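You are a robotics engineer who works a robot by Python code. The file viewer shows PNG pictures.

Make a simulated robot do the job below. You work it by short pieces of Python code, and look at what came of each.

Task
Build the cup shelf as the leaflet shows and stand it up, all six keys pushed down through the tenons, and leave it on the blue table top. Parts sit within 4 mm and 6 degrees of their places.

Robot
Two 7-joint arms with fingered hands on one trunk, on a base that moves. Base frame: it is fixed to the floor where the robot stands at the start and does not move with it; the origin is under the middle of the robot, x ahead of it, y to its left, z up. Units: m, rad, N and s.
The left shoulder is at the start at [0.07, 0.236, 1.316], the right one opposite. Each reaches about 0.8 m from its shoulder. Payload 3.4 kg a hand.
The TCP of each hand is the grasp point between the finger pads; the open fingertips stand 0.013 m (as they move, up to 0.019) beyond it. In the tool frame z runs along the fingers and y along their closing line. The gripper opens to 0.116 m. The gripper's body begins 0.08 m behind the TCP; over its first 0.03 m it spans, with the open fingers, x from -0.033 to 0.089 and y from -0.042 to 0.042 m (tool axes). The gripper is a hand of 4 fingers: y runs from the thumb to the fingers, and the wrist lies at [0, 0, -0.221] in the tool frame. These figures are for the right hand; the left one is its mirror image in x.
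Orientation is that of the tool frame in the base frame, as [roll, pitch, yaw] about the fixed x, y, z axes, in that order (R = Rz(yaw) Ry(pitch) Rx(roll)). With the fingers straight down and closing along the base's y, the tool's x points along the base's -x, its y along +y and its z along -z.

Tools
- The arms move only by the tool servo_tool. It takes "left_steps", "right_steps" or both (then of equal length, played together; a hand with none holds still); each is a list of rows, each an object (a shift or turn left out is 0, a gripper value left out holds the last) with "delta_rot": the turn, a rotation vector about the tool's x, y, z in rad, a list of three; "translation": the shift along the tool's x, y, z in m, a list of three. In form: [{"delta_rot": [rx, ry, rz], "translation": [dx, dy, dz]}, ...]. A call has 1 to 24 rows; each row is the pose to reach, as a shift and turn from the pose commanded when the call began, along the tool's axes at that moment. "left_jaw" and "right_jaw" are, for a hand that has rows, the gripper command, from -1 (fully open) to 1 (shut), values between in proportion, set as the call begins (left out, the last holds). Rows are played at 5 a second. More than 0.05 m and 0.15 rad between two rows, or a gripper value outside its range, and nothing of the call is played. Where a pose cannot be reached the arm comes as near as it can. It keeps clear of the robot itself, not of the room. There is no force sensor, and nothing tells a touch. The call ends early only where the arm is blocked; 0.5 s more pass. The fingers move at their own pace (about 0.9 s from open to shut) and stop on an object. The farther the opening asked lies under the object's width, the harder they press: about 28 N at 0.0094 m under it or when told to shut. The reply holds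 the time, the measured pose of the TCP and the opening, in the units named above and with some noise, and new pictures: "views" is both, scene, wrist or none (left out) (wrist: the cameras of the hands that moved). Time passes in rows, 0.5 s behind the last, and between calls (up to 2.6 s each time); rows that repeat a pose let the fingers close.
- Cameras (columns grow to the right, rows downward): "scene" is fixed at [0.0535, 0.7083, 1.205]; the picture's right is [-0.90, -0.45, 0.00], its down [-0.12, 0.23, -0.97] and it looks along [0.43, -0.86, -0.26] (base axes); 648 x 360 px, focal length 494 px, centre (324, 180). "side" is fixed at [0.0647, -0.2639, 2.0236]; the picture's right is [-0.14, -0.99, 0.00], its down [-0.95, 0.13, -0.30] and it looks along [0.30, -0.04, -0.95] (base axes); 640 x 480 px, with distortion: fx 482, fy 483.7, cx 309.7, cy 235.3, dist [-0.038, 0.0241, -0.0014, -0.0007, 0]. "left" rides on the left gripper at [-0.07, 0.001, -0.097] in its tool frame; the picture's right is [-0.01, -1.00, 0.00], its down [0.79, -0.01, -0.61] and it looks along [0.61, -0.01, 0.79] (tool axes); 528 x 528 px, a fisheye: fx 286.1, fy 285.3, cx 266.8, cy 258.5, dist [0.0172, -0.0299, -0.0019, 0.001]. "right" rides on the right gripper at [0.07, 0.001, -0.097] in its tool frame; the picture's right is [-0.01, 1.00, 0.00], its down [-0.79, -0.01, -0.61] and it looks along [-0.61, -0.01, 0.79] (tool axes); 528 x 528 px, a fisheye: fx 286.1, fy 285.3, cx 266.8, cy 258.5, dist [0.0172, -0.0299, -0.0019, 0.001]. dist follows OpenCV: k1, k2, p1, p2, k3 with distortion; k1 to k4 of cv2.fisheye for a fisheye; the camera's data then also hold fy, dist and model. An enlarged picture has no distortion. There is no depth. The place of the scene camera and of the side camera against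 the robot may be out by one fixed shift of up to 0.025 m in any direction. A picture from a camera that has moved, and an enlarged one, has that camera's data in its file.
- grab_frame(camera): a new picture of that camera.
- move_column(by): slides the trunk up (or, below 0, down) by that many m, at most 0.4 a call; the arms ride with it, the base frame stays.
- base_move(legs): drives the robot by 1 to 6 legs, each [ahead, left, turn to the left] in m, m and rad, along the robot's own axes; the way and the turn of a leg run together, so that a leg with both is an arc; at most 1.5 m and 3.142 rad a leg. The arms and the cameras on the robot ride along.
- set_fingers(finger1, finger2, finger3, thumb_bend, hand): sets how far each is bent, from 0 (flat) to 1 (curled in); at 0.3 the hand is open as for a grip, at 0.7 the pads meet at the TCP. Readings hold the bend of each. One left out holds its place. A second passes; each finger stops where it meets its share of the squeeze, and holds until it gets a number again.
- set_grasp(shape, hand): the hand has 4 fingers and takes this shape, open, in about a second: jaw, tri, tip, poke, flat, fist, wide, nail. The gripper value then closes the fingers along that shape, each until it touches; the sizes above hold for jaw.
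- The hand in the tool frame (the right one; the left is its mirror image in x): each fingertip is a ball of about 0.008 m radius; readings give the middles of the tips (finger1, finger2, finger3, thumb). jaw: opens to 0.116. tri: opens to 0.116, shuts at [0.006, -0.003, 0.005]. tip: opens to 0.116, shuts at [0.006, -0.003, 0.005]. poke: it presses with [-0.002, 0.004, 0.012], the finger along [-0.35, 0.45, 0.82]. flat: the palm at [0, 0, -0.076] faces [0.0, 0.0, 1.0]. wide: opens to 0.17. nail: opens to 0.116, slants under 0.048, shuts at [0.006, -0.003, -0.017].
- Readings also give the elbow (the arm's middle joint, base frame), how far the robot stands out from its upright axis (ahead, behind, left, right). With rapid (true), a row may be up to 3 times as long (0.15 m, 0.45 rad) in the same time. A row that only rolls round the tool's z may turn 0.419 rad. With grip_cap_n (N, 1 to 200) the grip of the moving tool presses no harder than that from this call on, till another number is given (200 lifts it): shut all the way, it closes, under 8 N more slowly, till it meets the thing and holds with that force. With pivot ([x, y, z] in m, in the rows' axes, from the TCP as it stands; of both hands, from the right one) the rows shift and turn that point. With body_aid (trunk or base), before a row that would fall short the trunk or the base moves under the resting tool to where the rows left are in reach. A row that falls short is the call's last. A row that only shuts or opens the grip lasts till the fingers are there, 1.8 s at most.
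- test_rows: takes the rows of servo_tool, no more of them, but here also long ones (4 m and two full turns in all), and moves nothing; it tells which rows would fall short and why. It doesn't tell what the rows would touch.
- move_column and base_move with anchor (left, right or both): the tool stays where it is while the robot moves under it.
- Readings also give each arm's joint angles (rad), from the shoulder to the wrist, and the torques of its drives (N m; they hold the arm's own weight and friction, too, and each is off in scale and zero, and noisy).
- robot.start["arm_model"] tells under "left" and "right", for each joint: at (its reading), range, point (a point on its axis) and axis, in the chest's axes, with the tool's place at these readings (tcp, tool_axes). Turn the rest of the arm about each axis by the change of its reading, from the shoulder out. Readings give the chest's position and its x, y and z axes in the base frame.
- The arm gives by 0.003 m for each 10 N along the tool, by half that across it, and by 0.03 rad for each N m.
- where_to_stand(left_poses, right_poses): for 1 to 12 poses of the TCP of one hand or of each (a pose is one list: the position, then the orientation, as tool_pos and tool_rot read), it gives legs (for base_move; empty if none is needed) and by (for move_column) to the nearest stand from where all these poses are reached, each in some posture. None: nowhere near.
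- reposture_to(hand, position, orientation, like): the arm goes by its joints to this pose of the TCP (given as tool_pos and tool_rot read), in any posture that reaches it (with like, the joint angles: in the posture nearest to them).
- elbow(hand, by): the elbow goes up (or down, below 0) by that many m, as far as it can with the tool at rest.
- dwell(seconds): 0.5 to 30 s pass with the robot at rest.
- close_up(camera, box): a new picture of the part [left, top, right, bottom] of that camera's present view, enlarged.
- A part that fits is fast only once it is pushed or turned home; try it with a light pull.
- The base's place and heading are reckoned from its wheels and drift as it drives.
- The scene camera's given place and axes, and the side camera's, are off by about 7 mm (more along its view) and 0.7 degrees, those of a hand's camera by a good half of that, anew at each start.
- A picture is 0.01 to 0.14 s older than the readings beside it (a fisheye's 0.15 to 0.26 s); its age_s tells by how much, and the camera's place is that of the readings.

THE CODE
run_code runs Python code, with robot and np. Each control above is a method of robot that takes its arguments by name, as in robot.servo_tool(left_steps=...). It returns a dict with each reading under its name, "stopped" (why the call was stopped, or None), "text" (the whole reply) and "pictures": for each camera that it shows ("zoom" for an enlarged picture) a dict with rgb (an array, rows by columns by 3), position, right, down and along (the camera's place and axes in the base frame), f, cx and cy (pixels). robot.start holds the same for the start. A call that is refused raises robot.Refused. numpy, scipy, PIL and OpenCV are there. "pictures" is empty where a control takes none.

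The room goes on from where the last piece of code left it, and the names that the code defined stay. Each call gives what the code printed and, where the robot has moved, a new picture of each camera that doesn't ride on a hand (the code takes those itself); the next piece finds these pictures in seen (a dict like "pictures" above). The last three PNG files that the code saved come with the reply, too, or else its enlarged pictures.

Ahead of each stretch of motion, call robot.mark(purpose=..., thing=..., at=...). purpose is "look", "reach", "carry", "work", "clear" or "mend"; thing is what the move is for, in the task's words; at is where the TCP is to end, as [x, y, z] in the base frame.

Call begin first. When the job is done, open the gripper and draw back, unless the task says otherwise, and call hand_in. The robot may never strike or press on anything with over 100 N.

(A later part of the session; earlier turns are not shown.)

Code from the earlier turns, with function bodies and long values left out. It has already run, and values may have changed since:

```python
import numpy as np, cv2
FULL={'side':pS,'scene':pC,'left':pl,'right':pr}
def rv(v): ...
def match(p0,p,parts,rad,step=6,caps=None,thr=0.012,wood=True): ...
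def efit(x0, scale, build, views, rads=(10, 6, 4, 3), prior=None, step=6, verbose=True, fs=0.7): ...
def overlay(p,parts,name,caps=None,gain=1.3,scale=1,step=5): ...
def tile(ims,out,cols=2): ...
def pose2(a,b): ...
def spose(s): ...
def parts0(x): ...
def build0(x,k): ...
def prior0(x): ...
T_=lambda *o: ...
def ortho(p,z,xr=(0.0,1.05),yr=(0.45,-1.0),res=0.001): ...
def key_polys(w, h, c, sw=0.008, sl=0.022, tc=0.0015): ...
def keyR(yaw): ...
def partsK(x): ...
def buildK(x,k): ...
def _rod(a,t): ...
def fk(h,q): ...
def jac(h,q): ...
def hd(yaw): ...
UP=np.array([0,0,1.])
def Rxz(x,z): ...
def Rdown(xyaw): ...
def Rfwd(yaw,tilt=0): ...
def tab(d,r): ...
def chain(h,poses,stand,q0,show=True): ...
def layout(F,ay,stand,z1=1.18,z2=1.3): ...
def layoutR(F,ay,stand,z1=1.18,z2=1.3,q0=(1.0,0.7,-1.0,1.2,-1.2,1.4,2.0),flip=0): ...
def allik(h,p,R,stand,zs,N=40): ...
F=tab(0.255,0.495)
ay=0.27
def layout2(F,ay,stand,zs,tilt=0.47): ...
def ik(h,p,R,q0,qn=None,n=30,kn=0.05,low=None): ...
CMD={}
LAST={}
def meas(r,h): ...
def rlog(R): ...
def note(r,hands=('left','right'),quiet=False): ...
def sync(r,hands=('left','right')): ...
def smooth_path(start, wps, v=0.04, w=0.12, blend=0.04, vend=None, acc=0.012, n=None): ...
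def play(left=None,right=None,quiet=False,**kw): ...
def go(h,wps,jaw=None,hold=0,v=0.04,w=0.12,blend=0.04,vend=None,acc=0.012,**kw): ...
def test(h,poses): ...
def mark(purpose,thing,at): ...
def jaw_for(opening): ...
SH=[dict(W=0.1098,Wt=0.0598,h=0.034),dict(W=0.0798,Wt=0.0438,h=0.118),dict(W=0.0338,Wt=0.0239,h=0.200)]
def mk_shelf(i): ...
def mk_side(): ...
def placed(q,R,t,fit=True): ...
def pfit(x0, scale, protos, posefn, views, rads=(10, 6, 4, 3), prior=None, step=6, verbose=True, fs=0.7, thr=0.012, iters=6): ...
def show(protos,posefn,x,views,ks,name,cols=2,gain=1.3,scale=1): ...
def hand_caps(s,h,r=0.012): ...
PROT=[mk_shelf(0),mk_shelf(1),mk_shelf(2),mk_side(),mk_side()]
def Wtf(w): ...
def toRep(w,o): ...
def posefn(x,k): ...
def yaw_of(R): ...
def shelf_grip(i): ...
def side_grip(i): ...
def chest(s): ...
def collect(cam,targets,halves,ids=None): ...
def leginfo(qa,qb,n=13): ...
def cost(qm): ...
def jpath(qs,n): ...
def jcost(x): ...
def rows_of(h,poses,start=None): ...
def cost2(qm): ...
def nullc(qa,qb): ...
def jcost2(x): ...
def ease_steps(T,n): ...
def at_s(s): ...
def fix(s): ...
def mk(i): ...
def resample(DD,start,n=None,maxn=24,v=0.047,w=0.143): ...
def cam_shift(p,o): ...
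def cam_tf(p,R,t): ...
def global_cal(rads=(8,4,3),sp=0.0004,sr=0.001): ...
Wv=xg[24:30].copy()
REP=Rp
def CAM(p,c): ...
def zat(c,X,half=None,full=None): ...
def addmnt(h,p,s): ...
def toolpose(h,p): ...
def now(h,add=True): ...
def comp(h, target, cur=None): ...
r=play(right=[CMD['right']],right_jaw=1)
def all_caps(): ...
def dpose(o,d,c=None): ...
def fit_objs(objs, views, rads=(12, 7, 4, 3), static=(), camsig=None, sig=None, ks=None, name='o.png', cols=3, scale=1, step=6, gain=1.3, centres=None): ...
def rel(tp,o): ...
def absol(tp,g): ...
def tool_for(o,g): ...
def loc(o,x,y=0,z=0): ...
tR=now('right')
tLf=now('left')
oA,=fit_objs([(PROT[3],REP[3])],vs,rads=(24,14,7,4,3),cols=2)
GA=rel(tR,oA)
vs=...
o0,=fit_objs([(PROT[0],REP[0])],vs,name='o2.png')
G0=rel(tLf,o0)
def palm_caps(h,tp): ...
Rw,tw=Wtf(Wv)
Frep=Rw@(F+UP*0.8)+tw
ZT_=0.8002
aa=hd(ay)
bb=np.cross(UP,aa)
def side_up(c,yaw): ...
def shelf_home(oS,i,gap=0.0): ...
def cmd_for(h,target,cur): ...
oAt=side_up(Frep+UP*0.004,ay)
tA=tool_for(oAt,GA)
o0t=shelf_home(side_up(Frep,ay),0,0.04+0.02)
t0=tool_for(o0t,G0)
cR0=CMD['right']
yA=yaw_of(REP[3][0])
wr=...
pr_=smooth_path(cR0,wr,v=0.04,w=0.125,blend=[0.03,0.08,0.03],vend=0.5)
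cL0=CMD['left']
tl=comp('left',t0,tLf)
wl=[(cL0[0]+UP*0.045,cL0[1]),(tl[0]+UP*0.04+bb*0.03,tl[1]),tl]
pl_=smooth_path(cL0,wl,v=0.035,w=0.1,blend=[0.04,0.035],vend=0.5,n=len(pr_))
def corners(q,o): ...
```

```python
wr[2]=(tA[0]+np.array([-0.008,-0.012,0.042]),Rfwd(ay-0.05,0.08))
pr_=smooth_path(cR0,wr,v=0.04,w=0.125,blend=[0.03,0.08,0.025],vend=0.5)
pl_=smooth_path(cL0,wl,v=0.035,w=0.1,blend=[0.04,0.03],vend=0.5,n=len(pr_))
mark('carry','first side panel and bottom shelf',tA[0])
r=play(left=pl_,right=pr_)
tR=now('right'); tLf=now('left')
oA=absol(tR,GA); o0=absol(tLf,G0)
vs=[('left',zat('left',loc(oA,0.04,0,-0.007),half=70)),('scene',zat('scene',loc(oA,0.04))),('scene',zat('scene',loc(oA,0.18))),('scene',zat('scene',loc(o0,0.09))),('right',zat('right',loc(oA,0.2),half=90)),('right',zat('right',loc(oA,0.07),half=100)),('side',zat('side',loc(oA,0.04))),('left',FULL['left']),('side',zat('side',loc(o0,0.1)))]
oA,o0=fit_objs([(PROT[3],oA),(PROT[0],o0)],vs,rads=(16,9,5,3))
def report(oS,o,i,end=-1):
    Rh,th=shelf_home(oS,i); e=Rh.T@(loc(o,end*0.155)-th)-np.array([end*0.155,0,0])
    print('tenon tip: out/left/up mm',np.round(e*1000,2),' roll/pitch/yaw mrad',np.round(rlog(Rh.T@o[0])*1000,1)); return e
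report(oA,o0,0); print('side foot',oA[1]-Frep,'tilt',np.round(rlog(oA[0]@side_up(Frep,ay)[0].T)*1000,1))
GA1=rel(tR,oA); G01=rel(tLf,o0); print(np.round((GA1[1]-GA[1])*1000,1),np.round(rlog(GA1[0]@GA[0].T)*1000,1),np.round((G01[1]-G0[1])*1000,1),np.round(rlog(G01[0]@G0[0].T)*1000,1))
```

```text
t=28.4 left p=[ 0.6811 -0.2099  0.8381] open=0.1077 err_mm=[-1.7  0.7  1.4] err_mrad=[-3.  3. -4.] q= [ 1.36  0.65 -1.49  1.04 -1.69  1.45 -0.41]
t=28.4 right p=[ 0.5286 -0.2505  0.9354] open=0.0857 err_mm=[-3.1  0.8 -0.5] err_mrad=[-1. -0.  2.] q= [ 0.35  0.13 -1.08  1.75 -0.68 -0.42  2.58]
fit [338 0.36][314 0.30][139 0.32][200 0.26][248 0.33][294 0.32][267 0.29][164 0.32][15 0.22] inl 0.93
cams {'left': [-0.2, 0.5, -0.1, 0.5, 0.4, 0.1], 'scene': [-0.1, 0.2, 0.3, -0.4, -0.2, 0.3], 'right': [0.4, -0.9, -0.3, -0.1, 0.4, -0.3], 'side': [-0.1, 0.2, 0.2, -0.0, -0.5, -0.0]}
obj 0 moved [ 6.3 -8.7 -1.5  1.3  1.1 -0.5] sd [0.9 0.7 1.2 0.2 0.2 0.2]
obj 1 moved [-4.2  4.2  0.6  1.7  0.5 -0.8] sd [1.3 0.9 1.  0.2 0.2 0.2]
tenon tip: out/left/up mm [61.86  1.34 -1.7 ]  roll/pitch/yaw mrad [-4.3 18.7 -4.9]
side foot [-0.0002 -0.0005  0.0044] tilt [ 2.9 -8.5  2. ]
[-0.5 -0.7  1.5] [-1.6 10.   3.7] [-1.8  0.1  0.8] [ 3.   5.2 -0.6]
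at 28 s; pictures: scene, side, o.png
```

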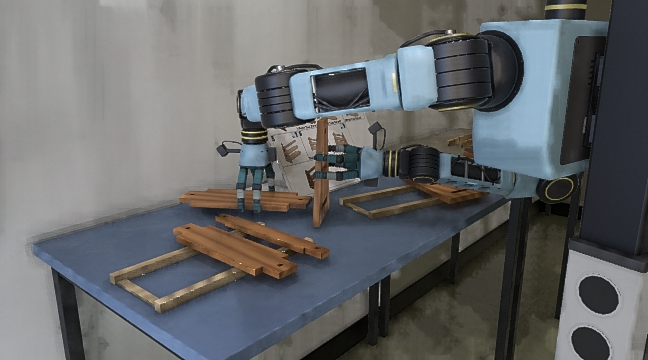

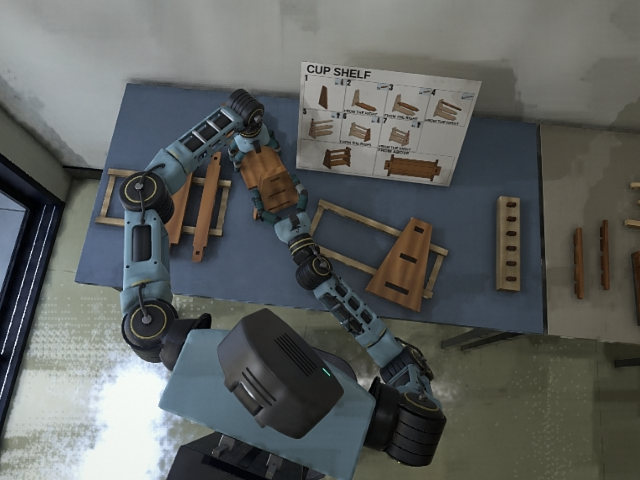

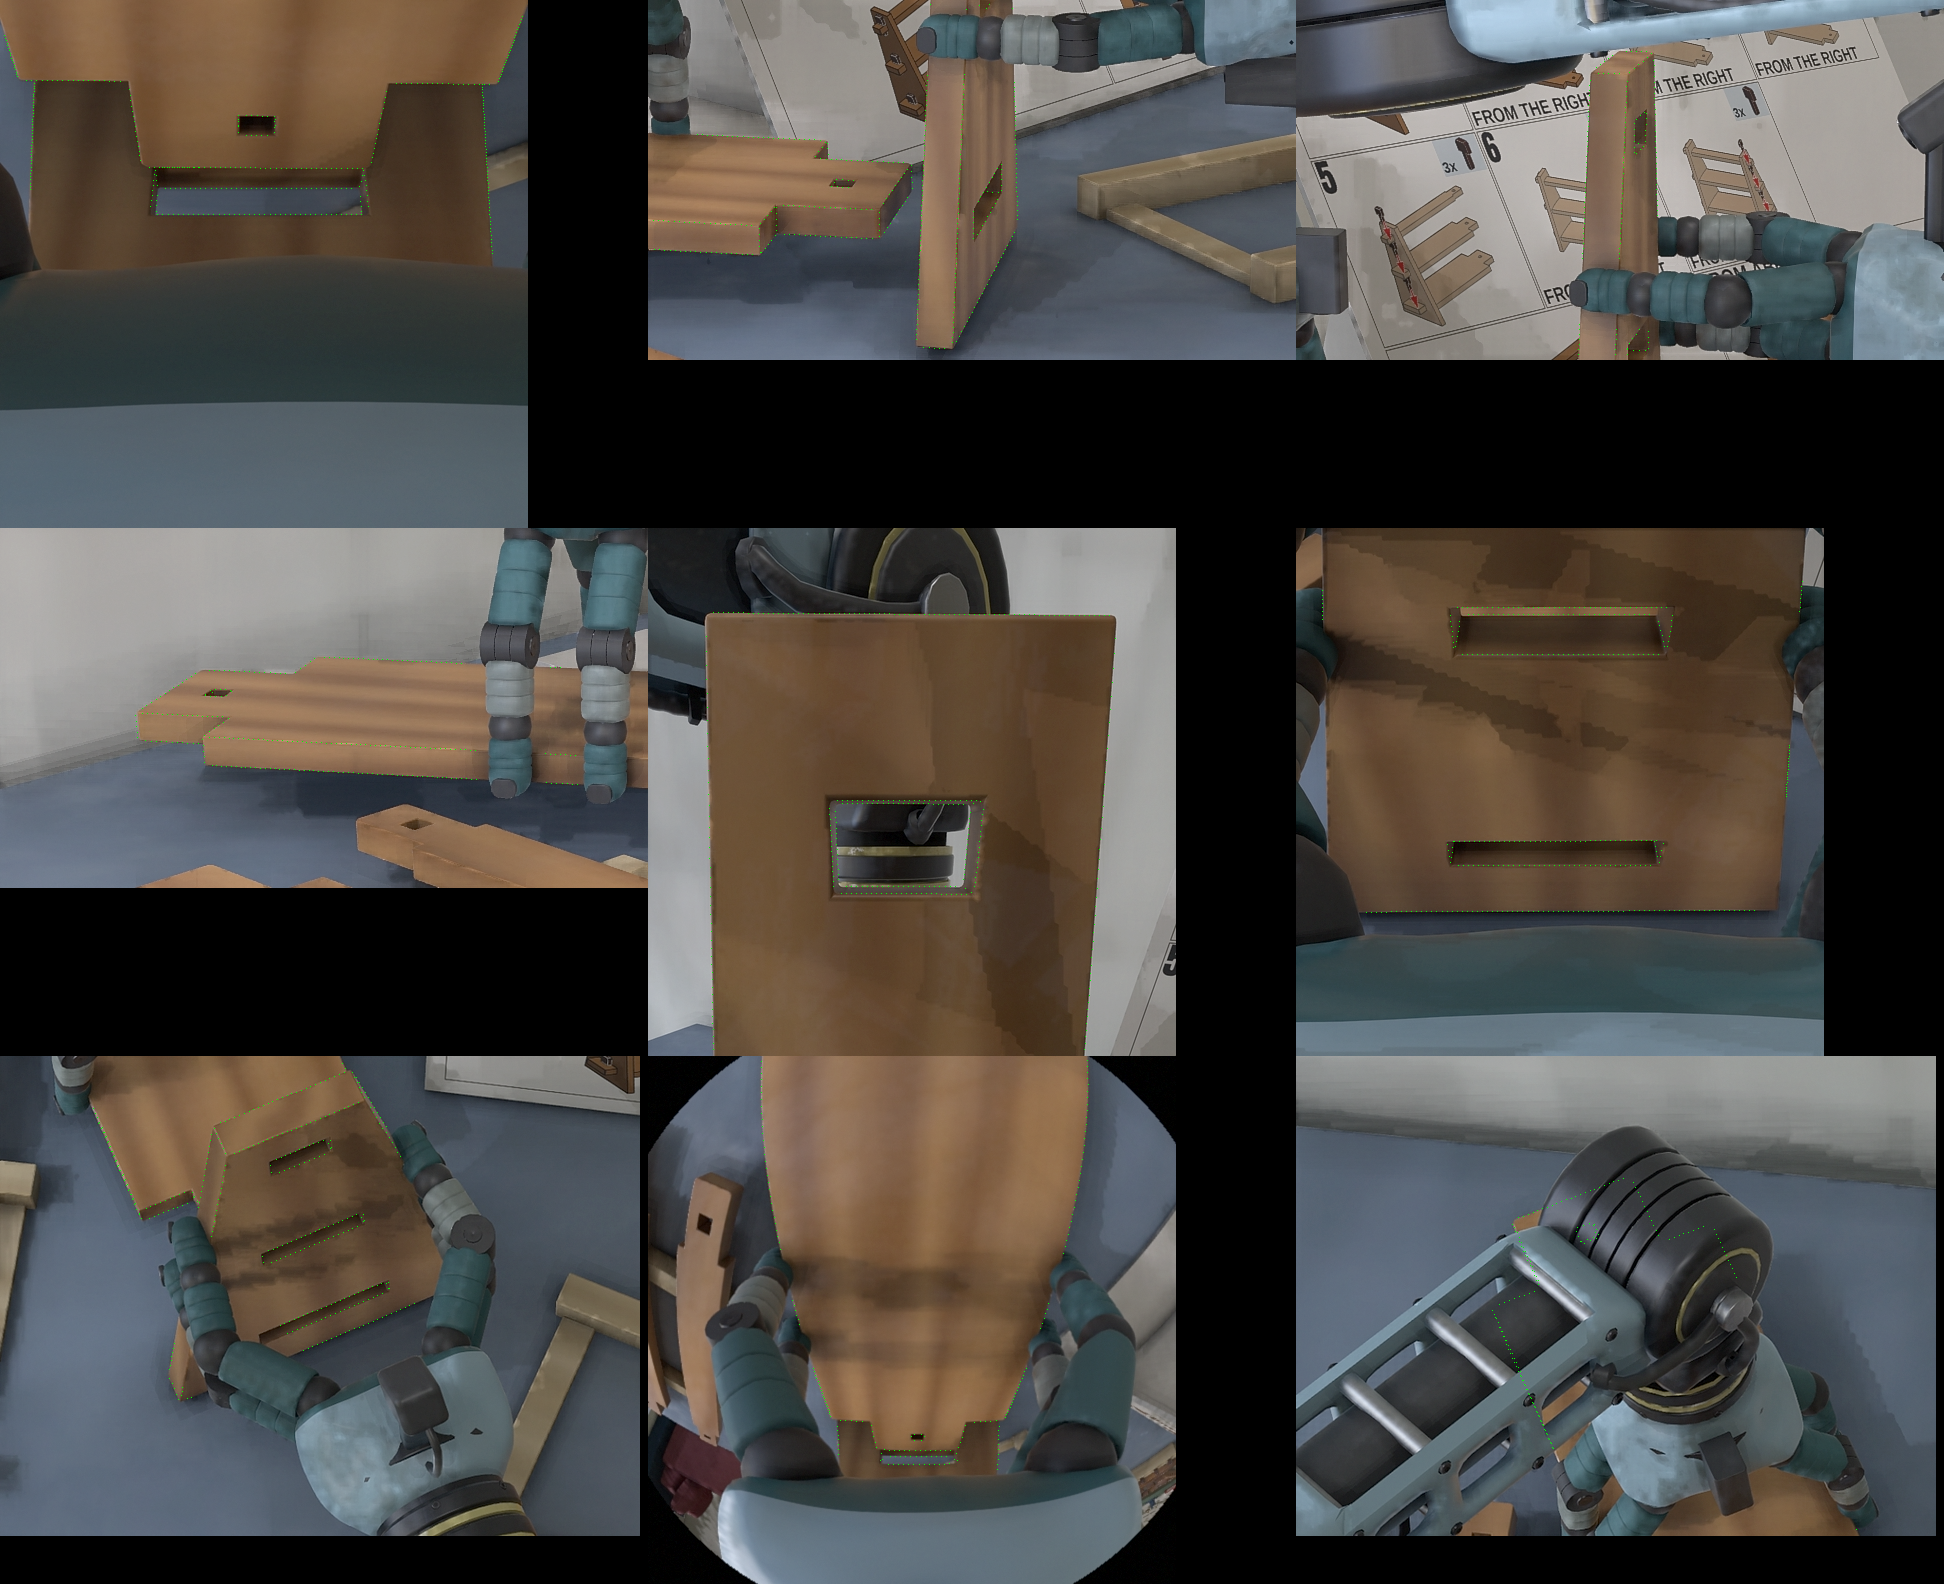

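```python
def shifted(h,o_now,o_tgt,cmd=None):
    p,R=cmd or CMD[h]; Rd=o_tgt[0]@o_now[0].T; return Rd@(p-o_now[1])+o_tgt[1],Rd@R
oAt=side_up(Frep-UP*0.0008,ay); o0t=shelf_home(side_up(Frep,ay),0,0.044)
tr=shifted('right',oA,oAt); tl=shifted('left',o0,o0t)
mark('carry','first side panel and bottom shelf',tl[0])
r=play(left=smooth_path(CMD['left'],[tl],n=4),right=smooth_path(CMD['right'],[tr],n=4))
def look_shelf(oA,o,i,extra=(),rads=(12,7,4,3),name='o.png'):
    h=SH[i]['h']; now('right'); now('left')
    vs=[('left',zat('left',loc(oA,h,0,-0.007),half=(60,50,44)[i])),('scene',zat('scene',loc(oA,h+0.01))),('scene',zat('scene',loc(oA,0.18 if i==0 else 0.05))),('scene',zat('scene',loc(o,0.09))),('right',zat('right',loc(oA,h),half=(70,70,80)[i])),('right',FULL['right']),('side',zat('side',loc(oA,0.1))),('left',FULL['left'])]
    out=fit_objs([(PROT[3],oA),(PROT[i],o)]+list(extra),vs,rads=rads,ks=[0,1,4,3,6,7],name=name,camsig=0.0005)
    report(out[0],out[1],i); print('side foot',np.round((out[0][1]-Frep)*1000,1),'tilt',np.round(rlog(out[0][0]@side_up(Frep,ay)[0].T)*1000,1))
    return out
oA,o0=look_shelf(side_up(Frep,ay),o0t,0)
```

```text
t=29.6 left p=[ 0.6655 -0.214   0.8381] open=0.1077 err_mm=[-0.9  1.7  3.1] err_mrad=[-7.  0. -3.] q= [ 1.36  0.68 -1.5   1.16 -1.7   1.44 -0.32]
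t=29.6 right p=[ 0.5312 -0.2508  0.9315] open=0.0857 err_mm=[-1.8 -0.4  0.8] err_mrad=[-1. -1.  2.] q= [ 0.35  0.12 -1.08  1.73 -0.67 -0.42  2.57]
fit [177 0.17][309 0.32][147 0.38][196 0.21][199 0.28][229 0.58][262 0.33][154 0.35] inl 0.92
cams {'left': [0.3, -0.1, -0.1, 0.1, 0.7, -0.3], 'scene': [-0.2, 0.2, 0.7, -0.4, 0.1, 0.1], 'right': [0.2, -0.3, -0.2, 0.2, -0.1, 0.2], 'side': [-0.2, 0.2, -0.4, 0.1, -0.7, 0.0]}
obj 0 moved [ 0.5 -0.4  2.9  0.4 -0.1  0.1] sd [1.  0.8 1.1 0.3 0.3 0.3]
obj 1 moved [-1.8 -1.2  2.7 -0.8 -0.2 -0.4] sd [1.2 0.9 1.1 0.3 0.3 0.3]
tenon tip: out/left/up mm [42.84 -0.22 -0.64]  roll/pitch/yaw mrad [-2.4 -0.3 -0.2]
side foot [ 0.4 -0.1  0.1] tilt [ 0.5 -0.4  2.9]
at 30 s; pictures: scene, side, o.png
```

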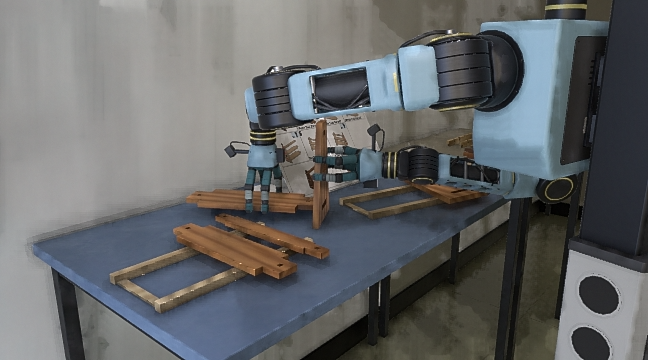

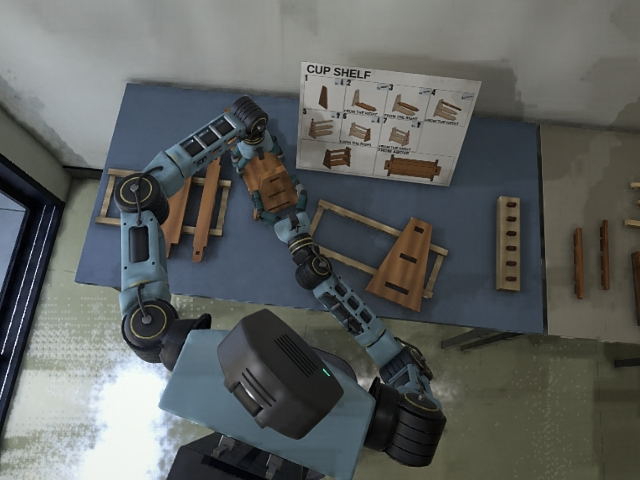

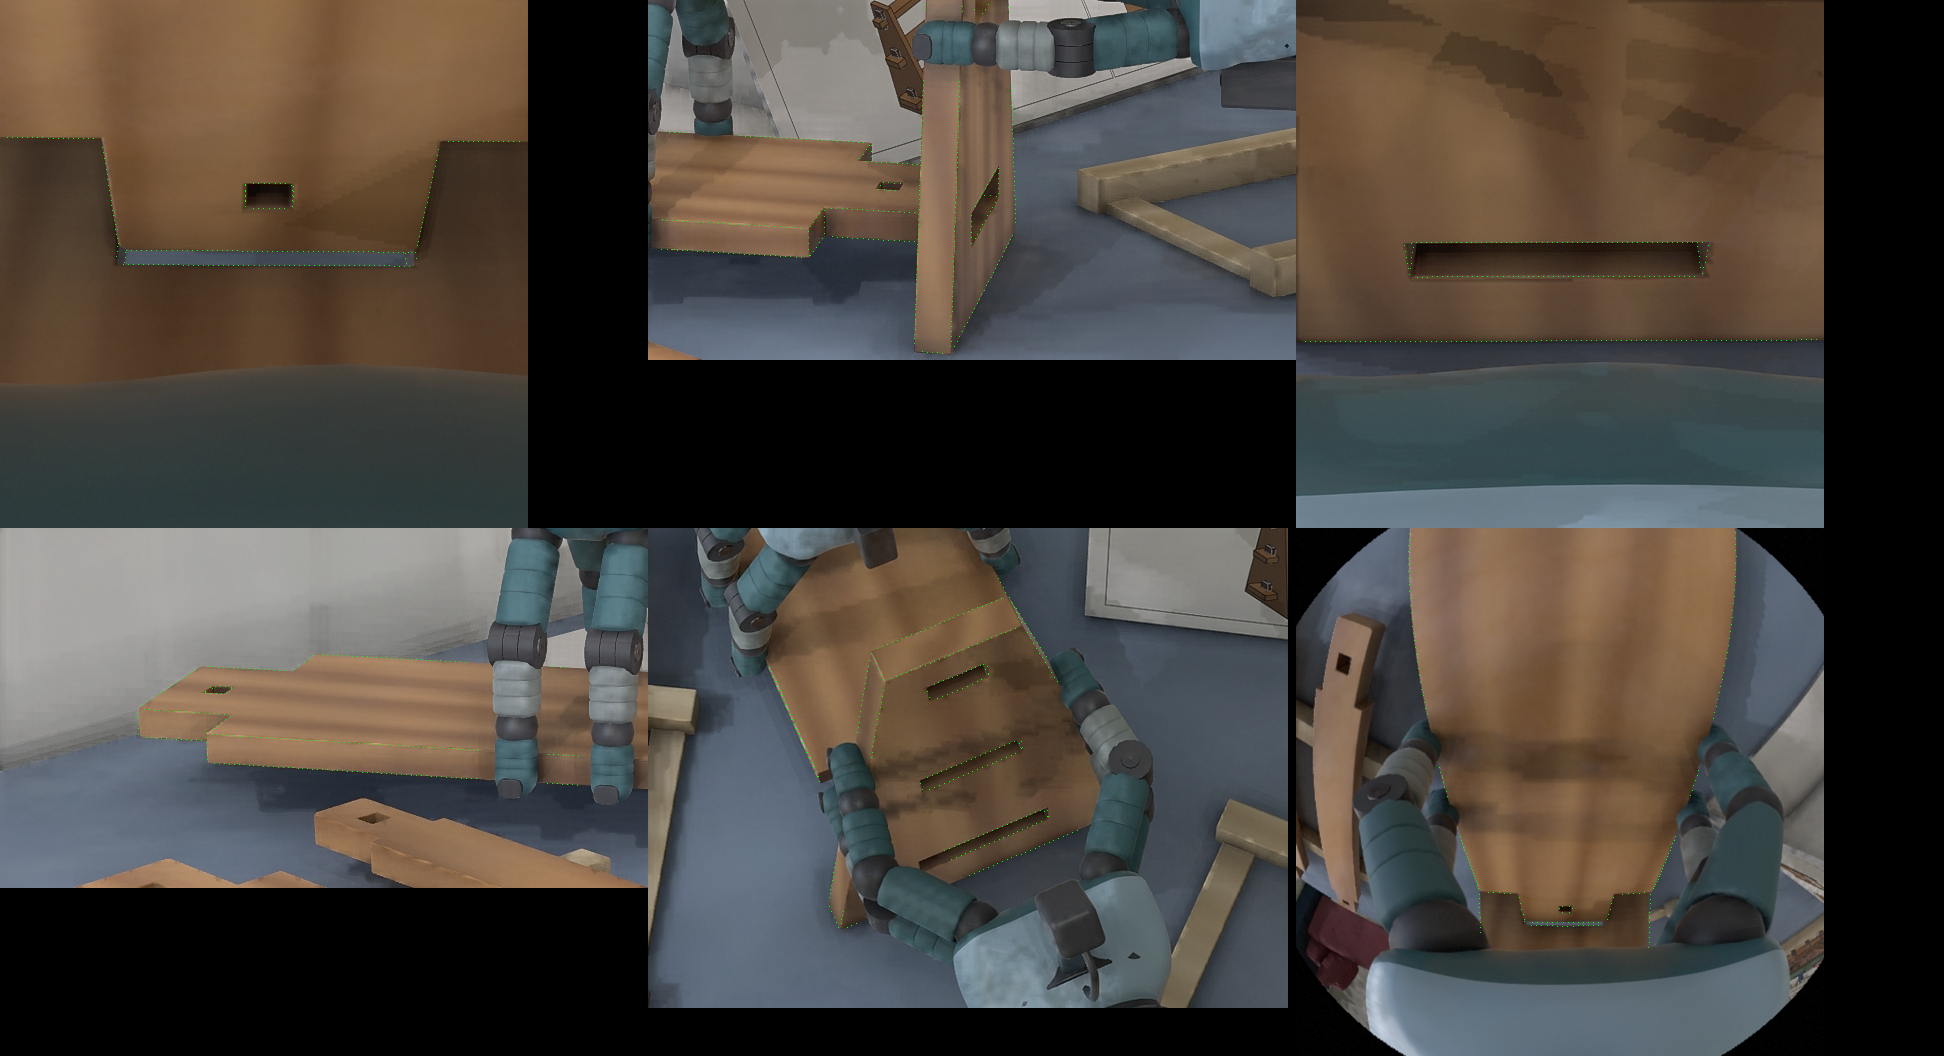

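```python
t1=shifted('left',o0,shelf_home(oA,0,0.042)); t2=shifted('left',o0,shelf_home(oA,0,0.039)); t3=shifted('left',o0,shelf_home(oA,0,0.035))
mark('work','bottom shelf',shifted('left',o0,shelf_home(oA,0,0))[0])
r=play(left=[t1,t2,t3])
oA,o0=look_shelf(oA,shelf_home(oA,0,0.035),0,rads=(16,9,5,3))
print(r['left_joint torques'],r['right_joint torques'])
```

```text
t=30.8 left p=[ 0.6584 -0.2167  0.8381] open=0.1077 err_mm=[-0.3  0.9  2.5] err_mrad=[-3. -5.  1.] q= [ 1.36  0.7  -1.5   1.2  -1.71  1.44 -0.29]
fit [135 0.23][302 0.30][149 0.37][202 0.17][198 0.28][240 0.62][258 0.29][144 0.31] inl 0.93
cams {'left': [-0.2, 0.3, -0.2, -0.0, 0.6, 0.5], 'scene': [-0.2, 0.3, 0.3, -0.3, -0.1, -0.0], 'right': [0.4, -0.6, -0.1, 0.4, 0.0, -0.5], 'side': [-0.0, 0.0, -0.1, -0.1, -0.5, -0.0]}
obj 0 moved [-0.2  0.3  0.   0.1 -0.  -0.7] sd [1.  0.8 1.1 0.3 0.3 0.3]
obj 1 moved [ 1.3 -5.5  0.2  0.2  0.6  0.6] sd [1.3 1.  1.2 0.3 0.3 0.3]
tenon tip: out/left/up mm [35.27  0.47  0.48]  roll/pitch/yaw mrad [-0.2 -6.   0.1]
side foot [ 0.5 -0.1 -0.6] tilt [ 0.3 -0.   2.9]
[15.97, 0.46, 7.47, 0.46, -0.21, -0.03, 0.1] [5.95, -3.3, 2.05, 4.65, -0.11, 0.04, 0.01]
at 31 s; pictures: scene, side, o.png
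```

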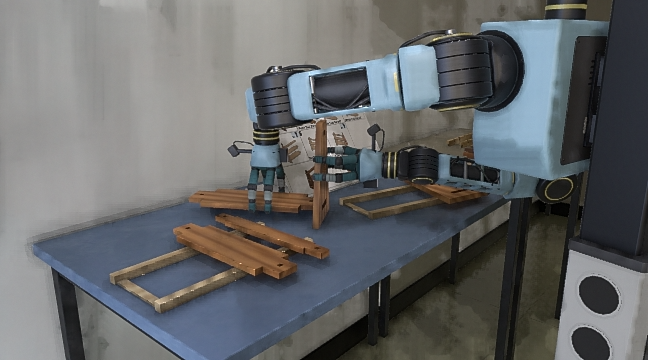

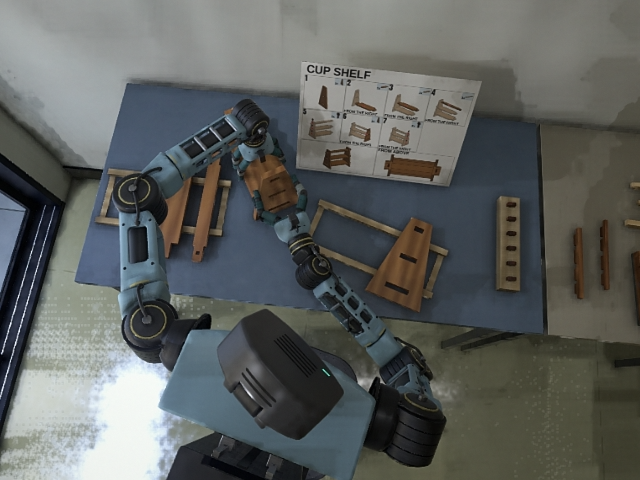

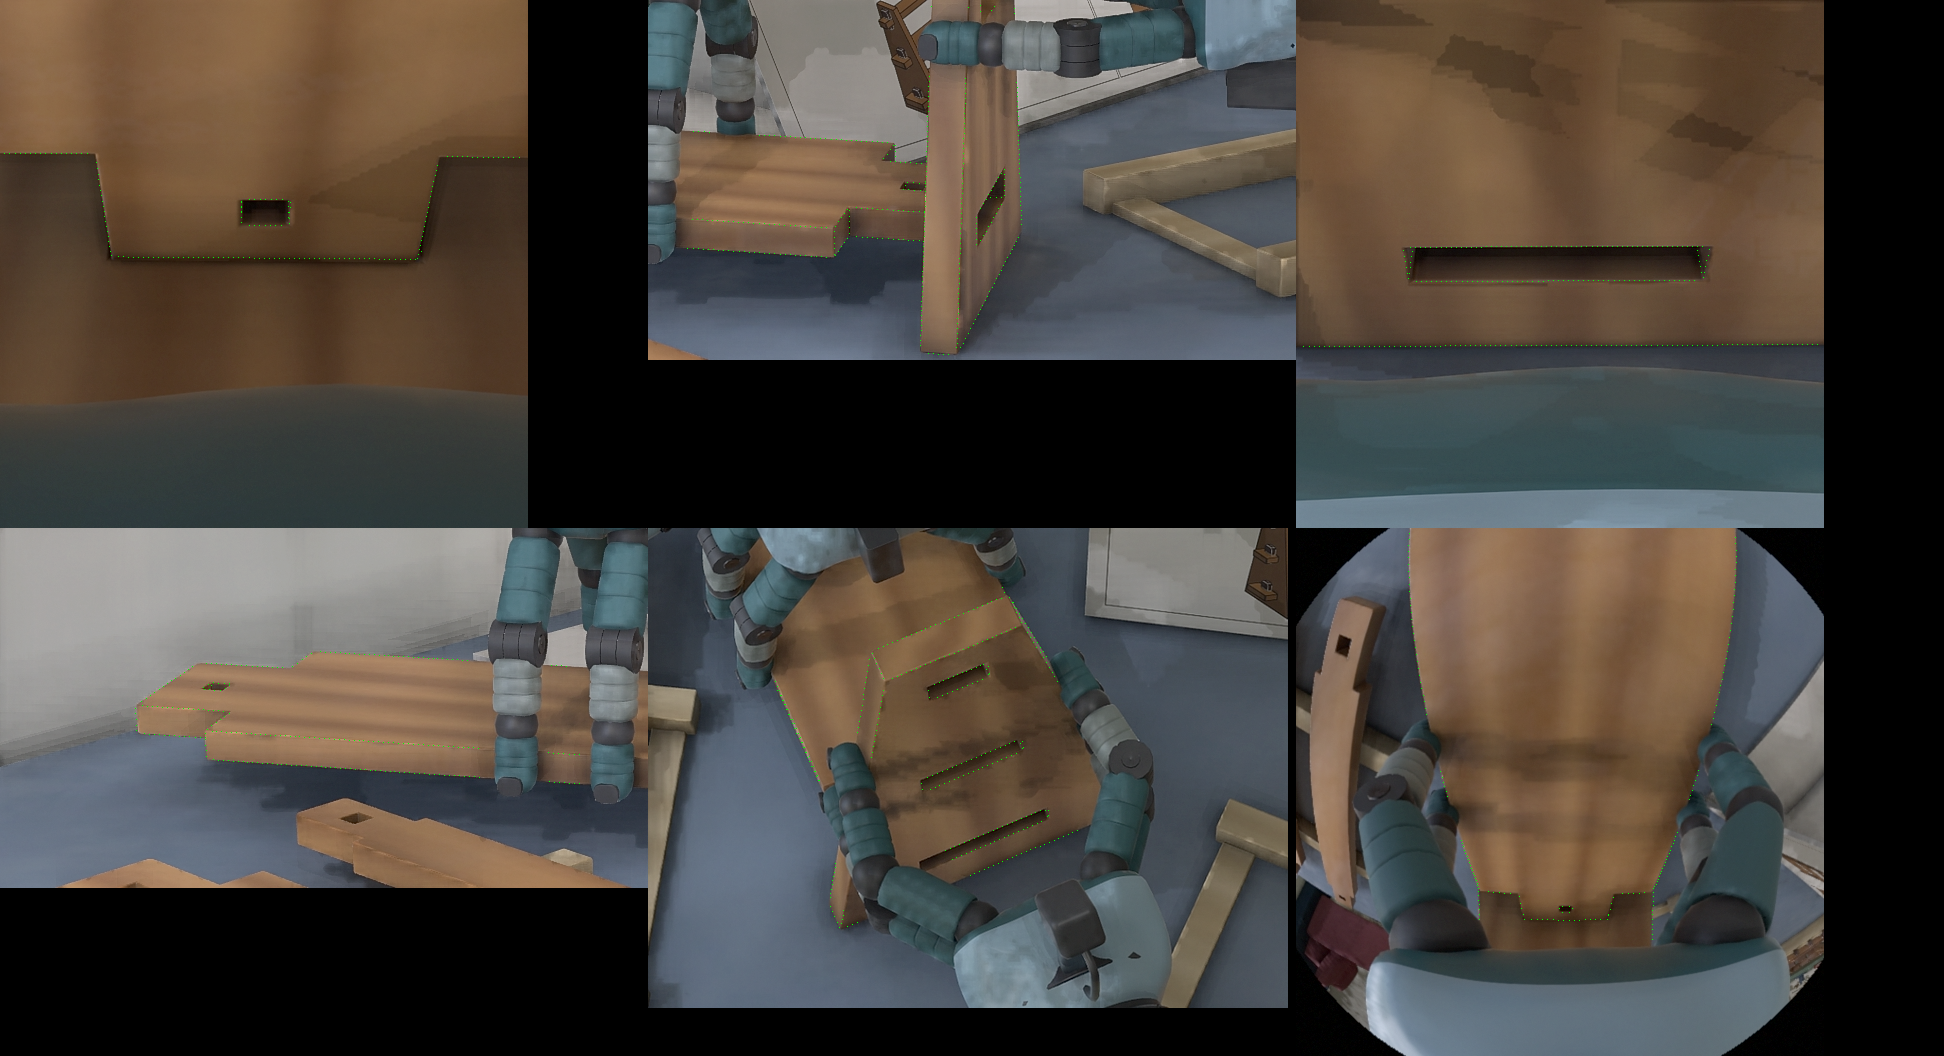

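```python
oAz=(oA[0],oA[1]+UP*0.0004)
t3=shifted('left',o0,shelf_home(oAz,0,-0.0015))
r=go('left',[t3],v=0.008,acc=0.004,vend=0.4)
oA,o0=look_shelf(oA,shelf_home(oA,0,0.0),0,rads=(20,12,6,3))
print(r['left_joint torques'],r['right_joint torques']); note(r,('right',))
```

```text
t=32.8 left p=[ 0.6236 -0.2265  0.8375] open=0.1077 err_mm=[0.1 1.5 2.8] err_mrad=[1. 1. 0.] q= [ 1.35  0.73 -1.51  1.36 -1.72  1.46 -0.16]
fit [83 0.19][272 0.25][148 0.28][205 0.23][162 0.21][215 0.73][258 0.34][132 0.19] inl 0.94
cams {'left': [-0.2, 0.0, 0.2, -0.3, 0.3, 0.3], 'scene': [-0.2, 0.4, 0.3, -0.2, -0.2, 0.1], 'right': [0.7, -0.3, -0.3, 0.3, 0.3, -0.4], 'side': [-0.3, -0.1, -0.2, 0.1, -0.4, 0.0]}
obj 0 moved [-1.2  3.3 -0.6 -0.6 -0.3  0.1] sd [1.2 0.9 1.2 0.3 0.3 0.3]
obj 1 moved [ 4.6  1.6  1.1 -0.5 -0.6  0.4] sd [1.3 1.  1.3 0.3 0.3 0.3]
tenon tip: out/left/up mm [-0.07 -0.51  0.23]  roll/pitch/yaw mrad [ 5.1 -3.2  1.7]
side foot [-0.2 -0.4 -0.5] tilt [-0.9  3.3  2.3]
[14.95, -0.49, 7.62, 2.05, 0.45, -0.01, 0.04] [6.17, -3.43, 1.61, 4.73, 0.01, 0.12, -0.01]
t=32.8 right p=[ 0.531  -0.2512  0.9315] open=0.0856 err_mm=[-2.  -0.8  0.8] err_mrad=[-2.  1.  1.] q= [ 0.35  0.12 -1.08  1.73 -0.67 -0.42  2.57]
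at 33 s; pictures: scene, side, o.png
```

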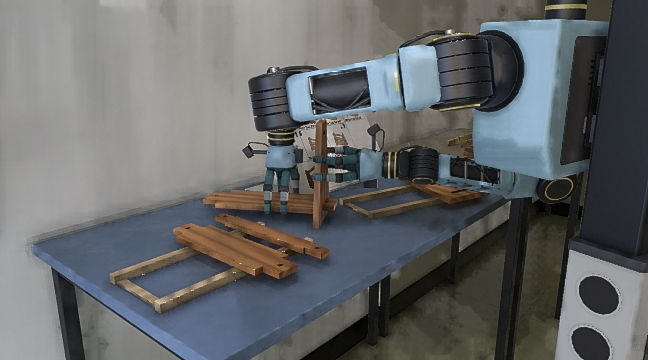

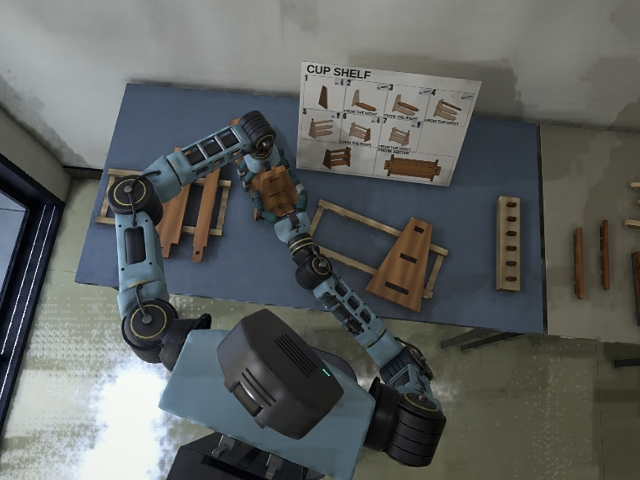

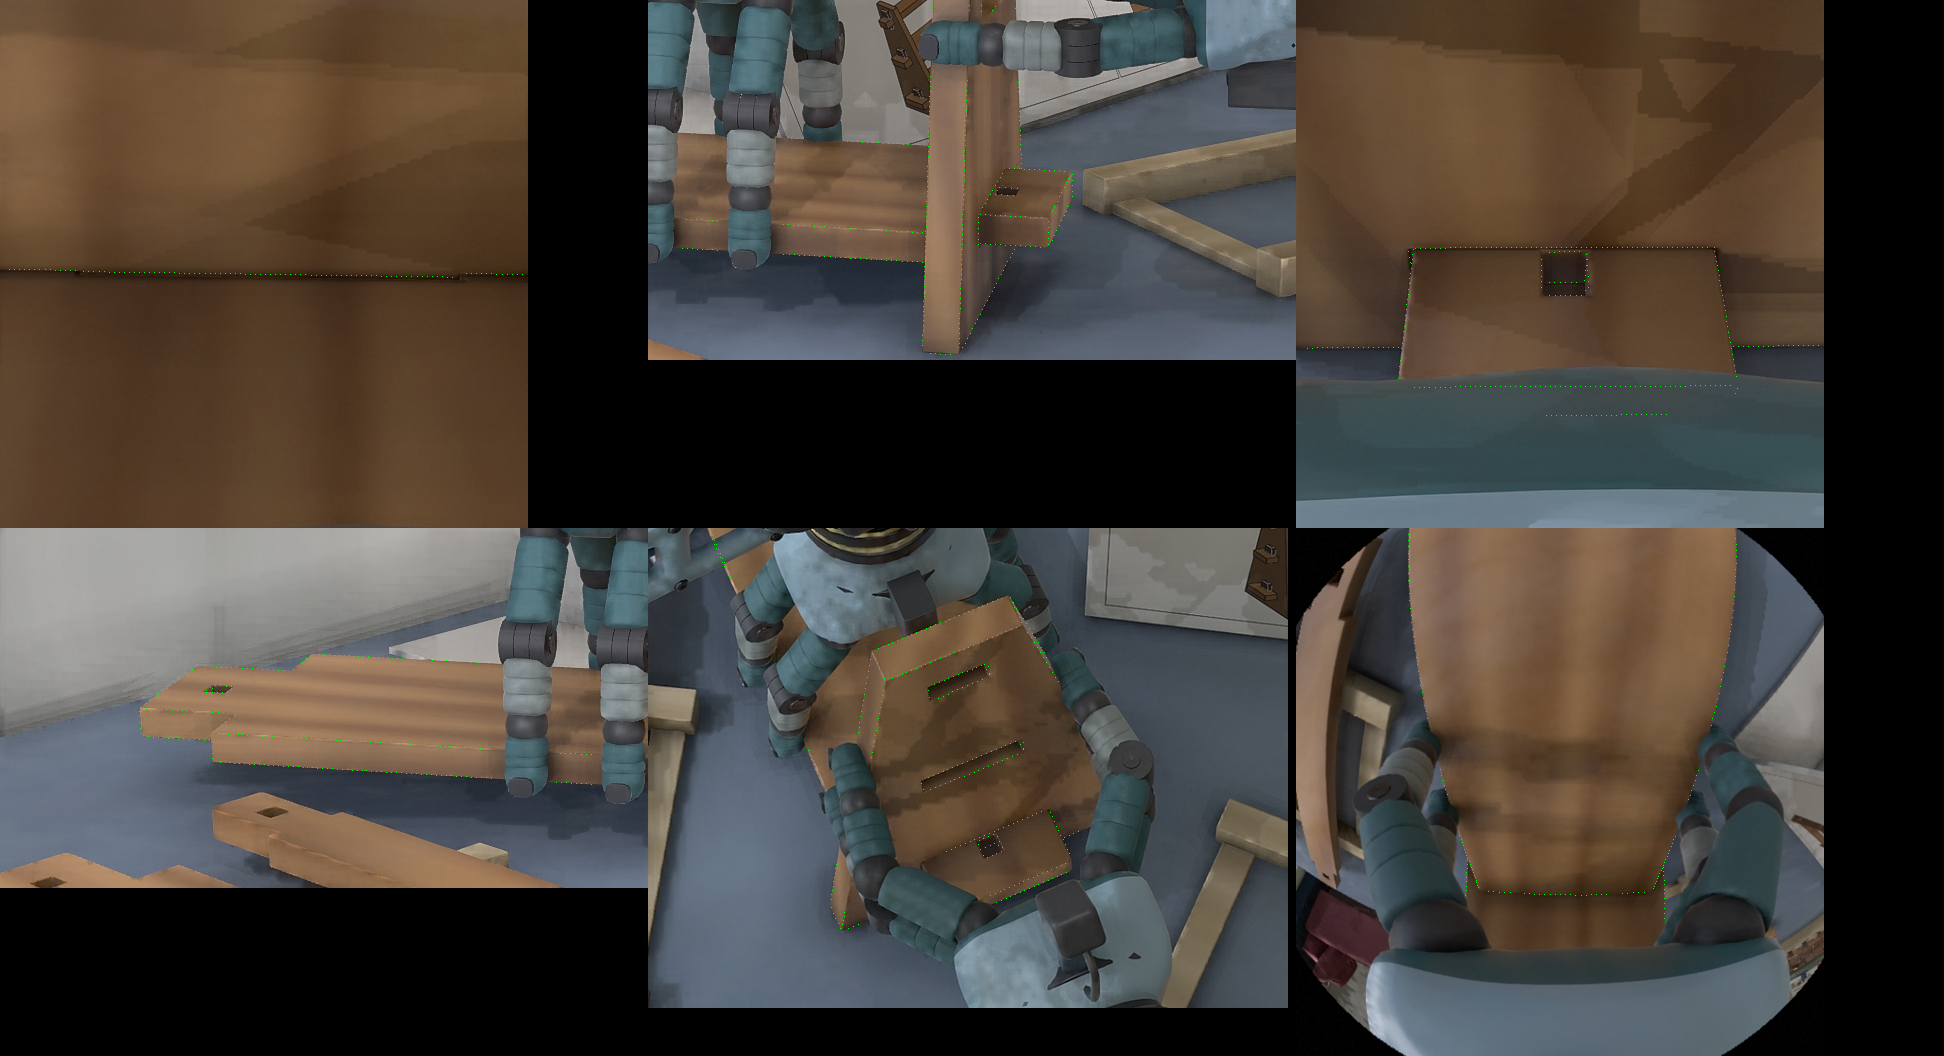

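```python
cH=CMD['left']
def along(c,d): return c[0]+d*aa,c[1]
r=play(left=[along(cH,-0.002),along(cH,-0.002),along(cH,0.001),along(cH,0.004)])
oA,o0=look_shelf(oA,o0,0,rads=(20,12,6,3))
print(r['left_joint torques'],r['right_joint torques']); note(r,('right',))
```

```text
t=34.4 left p=[ 0.6248 -0.2265  0.8388] open=0.1077 err_mm=[-2.5  0.4  4.1] err_mrad=[-1.  0. -1.] q= [ 1.35  0.73 -1.51  1.35 -1.72  1.46 -0.17]
fit [86 0.21][279 0.32][148 0.35][206 0.21][170 0.34][221 0.64][246 0.29][132 0.17] inl 0.93
cams {'left': [-0.3, 0.3, 0.1, -0.6, 0.5, 0.4], 'scene': [-0.3, 0.2, 0.1, -0.2, -0.1, 0.0], 'right': [0.8, -0.4, 0.0, 0.8, -0.1, -0.3], 'side': [-0.2, -0.1, -0.2, -0.1, -0.4, -0.0]}
obj 0 moved [-3.2 11.7 -0.4 -2.1 -0.3 -0.1] sd [1.2 0.9 1.2 0.3 0.3 0.3]
obj 1 moved [ 0.6 -2.6 -1.2  1.2  0.9  0.3] sd [1.3 1.  1.2 0.3 0.3 0.3]
tenon tip: out/left/up mm [ 3.1  -0.1  -0.11]  roll/pitch/yaw mrad [  4.9 -18.    1. ]
side foot [-2.3 -0.7 -0.6] tilt [-4.1 15.   1.9]
[16.13, 0.4, 7.81, 0.5, -0.25, -0.13, 0.02] [5.12, -3.6, 1.67, 3.87, -0.03, 0.17, 0.01]
t=34.4 right p=[ 0.5298 -0.2493  0.9315] open=0.0856 err_mm=[-3.2  1.1  0.8] err_mrad=[-4.  3.  4.] q= [ 0.36  0.12 -1.08  1.73 -0.66 -0.42  2.57]
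at 34 s; pictures: scene, side, o.png
```

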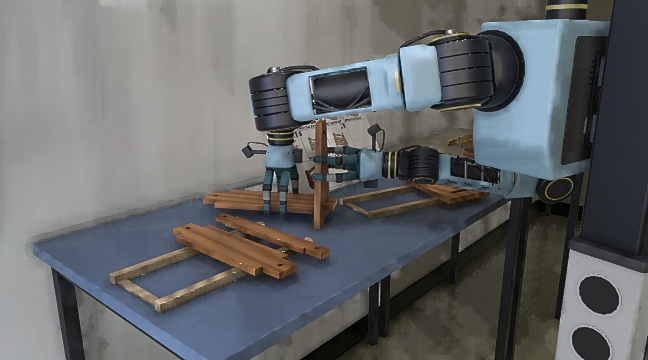

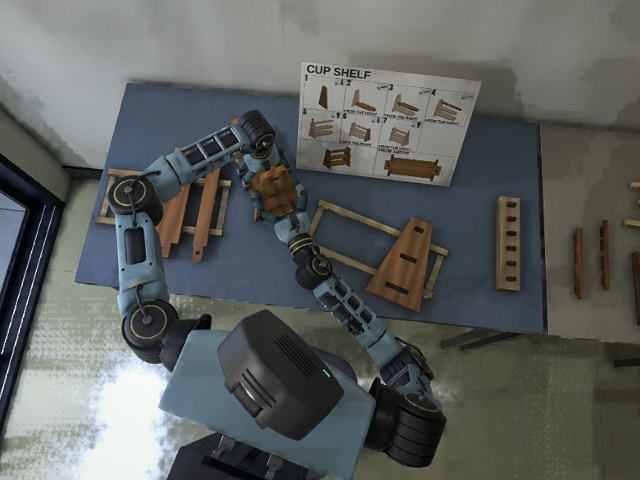

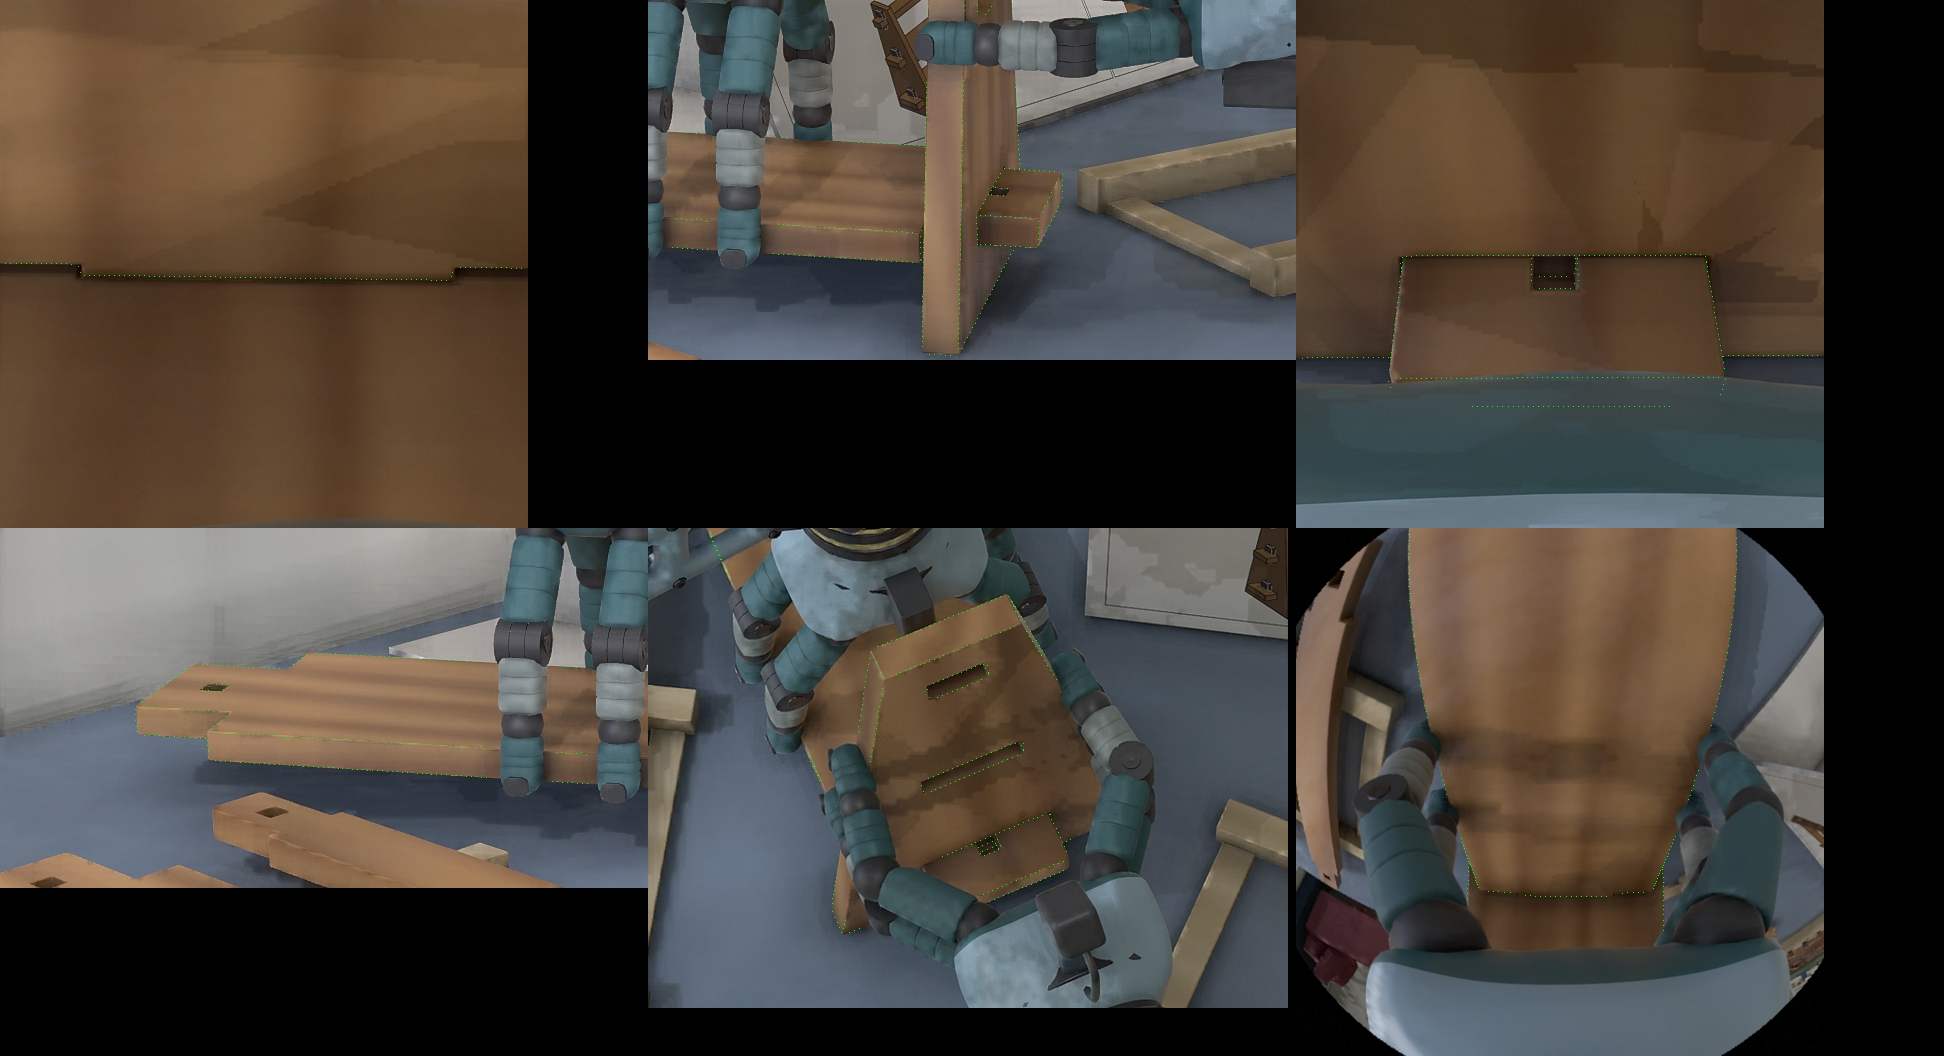

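```python
def sagged(oS,i,ang,gap=0.0):
    R,t=shelf_home(oS,i,gap); piv=t+R@np.array([-0.115,0,-0.006]); Rd=rv(R[:,1]*ang); return Rd@R,Rd@(t-piv)+piv
Frep[:2]=oA[1][:2]; ayA=ay+0.002
oAt=side_up(Frep,ayA)
tr=shifted('right',(oA[0],np.r_[oA[1][:2],ZT_]),(oAt[0],oAt[1]-UP*0.0015))
tl1=shifted('left',o0,sagged((oAt[0],oAt[1]-UP*0.0003),0,0.01,-0.0005)); tl2=shifted('left',o0,sagged((oAt[0],oAt[1]-UP*0.0003),0,0.04,-0.0012))
mark('work','bottom shelf',tl2[0])
r=play(left=[tl1,tl1]+smooth_path(tl1,[tl2],n=3),right=smooth_path(CMD['right'],[tr],n=2))
oA,o0=look_shelf(oAt,sagged(oAt,0,0.04),0,rads=(20,12,6,3))
print(r['left_joint torques'],r['right_joint torques'])
```

```text
t=36.0 left p=[ 0.6226 -0.2278  0.8349] open=0.1077 err_mm=[-0.3  0.4  4.1] err_mrad=[-0. -6. -2.] q= [ 1.33  0.73 -1.5   1.33 -1.69  1.45 -0.2 ]
t=36.0 right p=[ 0.528  -0.2518  0.9319] open=0.0856 err_mm=[-3.1 -0.9  2.7] err_mrad=[-1.  1.  4.] q= [ 0.33  0.12 -1.06  1.73 -0.71 -0.39  2.58]
fit [83 0.29][278 0.31][147 0.28][204 0.25][159 0.48][223 0.57][251 0.41][132 0.23] inl 0.9
cams {'left': [-0.2, 0.2, -0.0, -0.4, 0.9, 0.4], 'scene': [-0.1, 0.5, 0.4, -0.5, -0.1, 0.2], 'right': [0.5, -0.6, -0.1, 0.9, -0.2, -0.6], 'side': [-0.2, -0.0, -0.3, -0.0, -0.6, -0.0]}
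obj 0 moved [-0.2  3.1 -1.2 -0.3 -0.2 -0.1] sd [1.2 1.  1.2 0.3 0.3 0.3]
obj 1 moved [ 0.  -5.6 -2.7  0.7 -1.   0.2] sd [1.3 1.1 1.4 0.3 0.3 0.3]
tenon tip: out/left/up mm [ 0.86 -0.57  0.93]  roll/pitch/yaw mrad [-2.  31.5 -1.5]
side foot [-0.3 -0.2 -0.1] tilt [-0.2  3.1  0.8]
[15.73, 0.18, 7.6, 1.56, 0.19, -0.22, 0.1] [3.2, -1.59, 0.12, 1.7, 0.5, -0.32, 0.07]
at 36 s; pictures: scene, side, o.png
```

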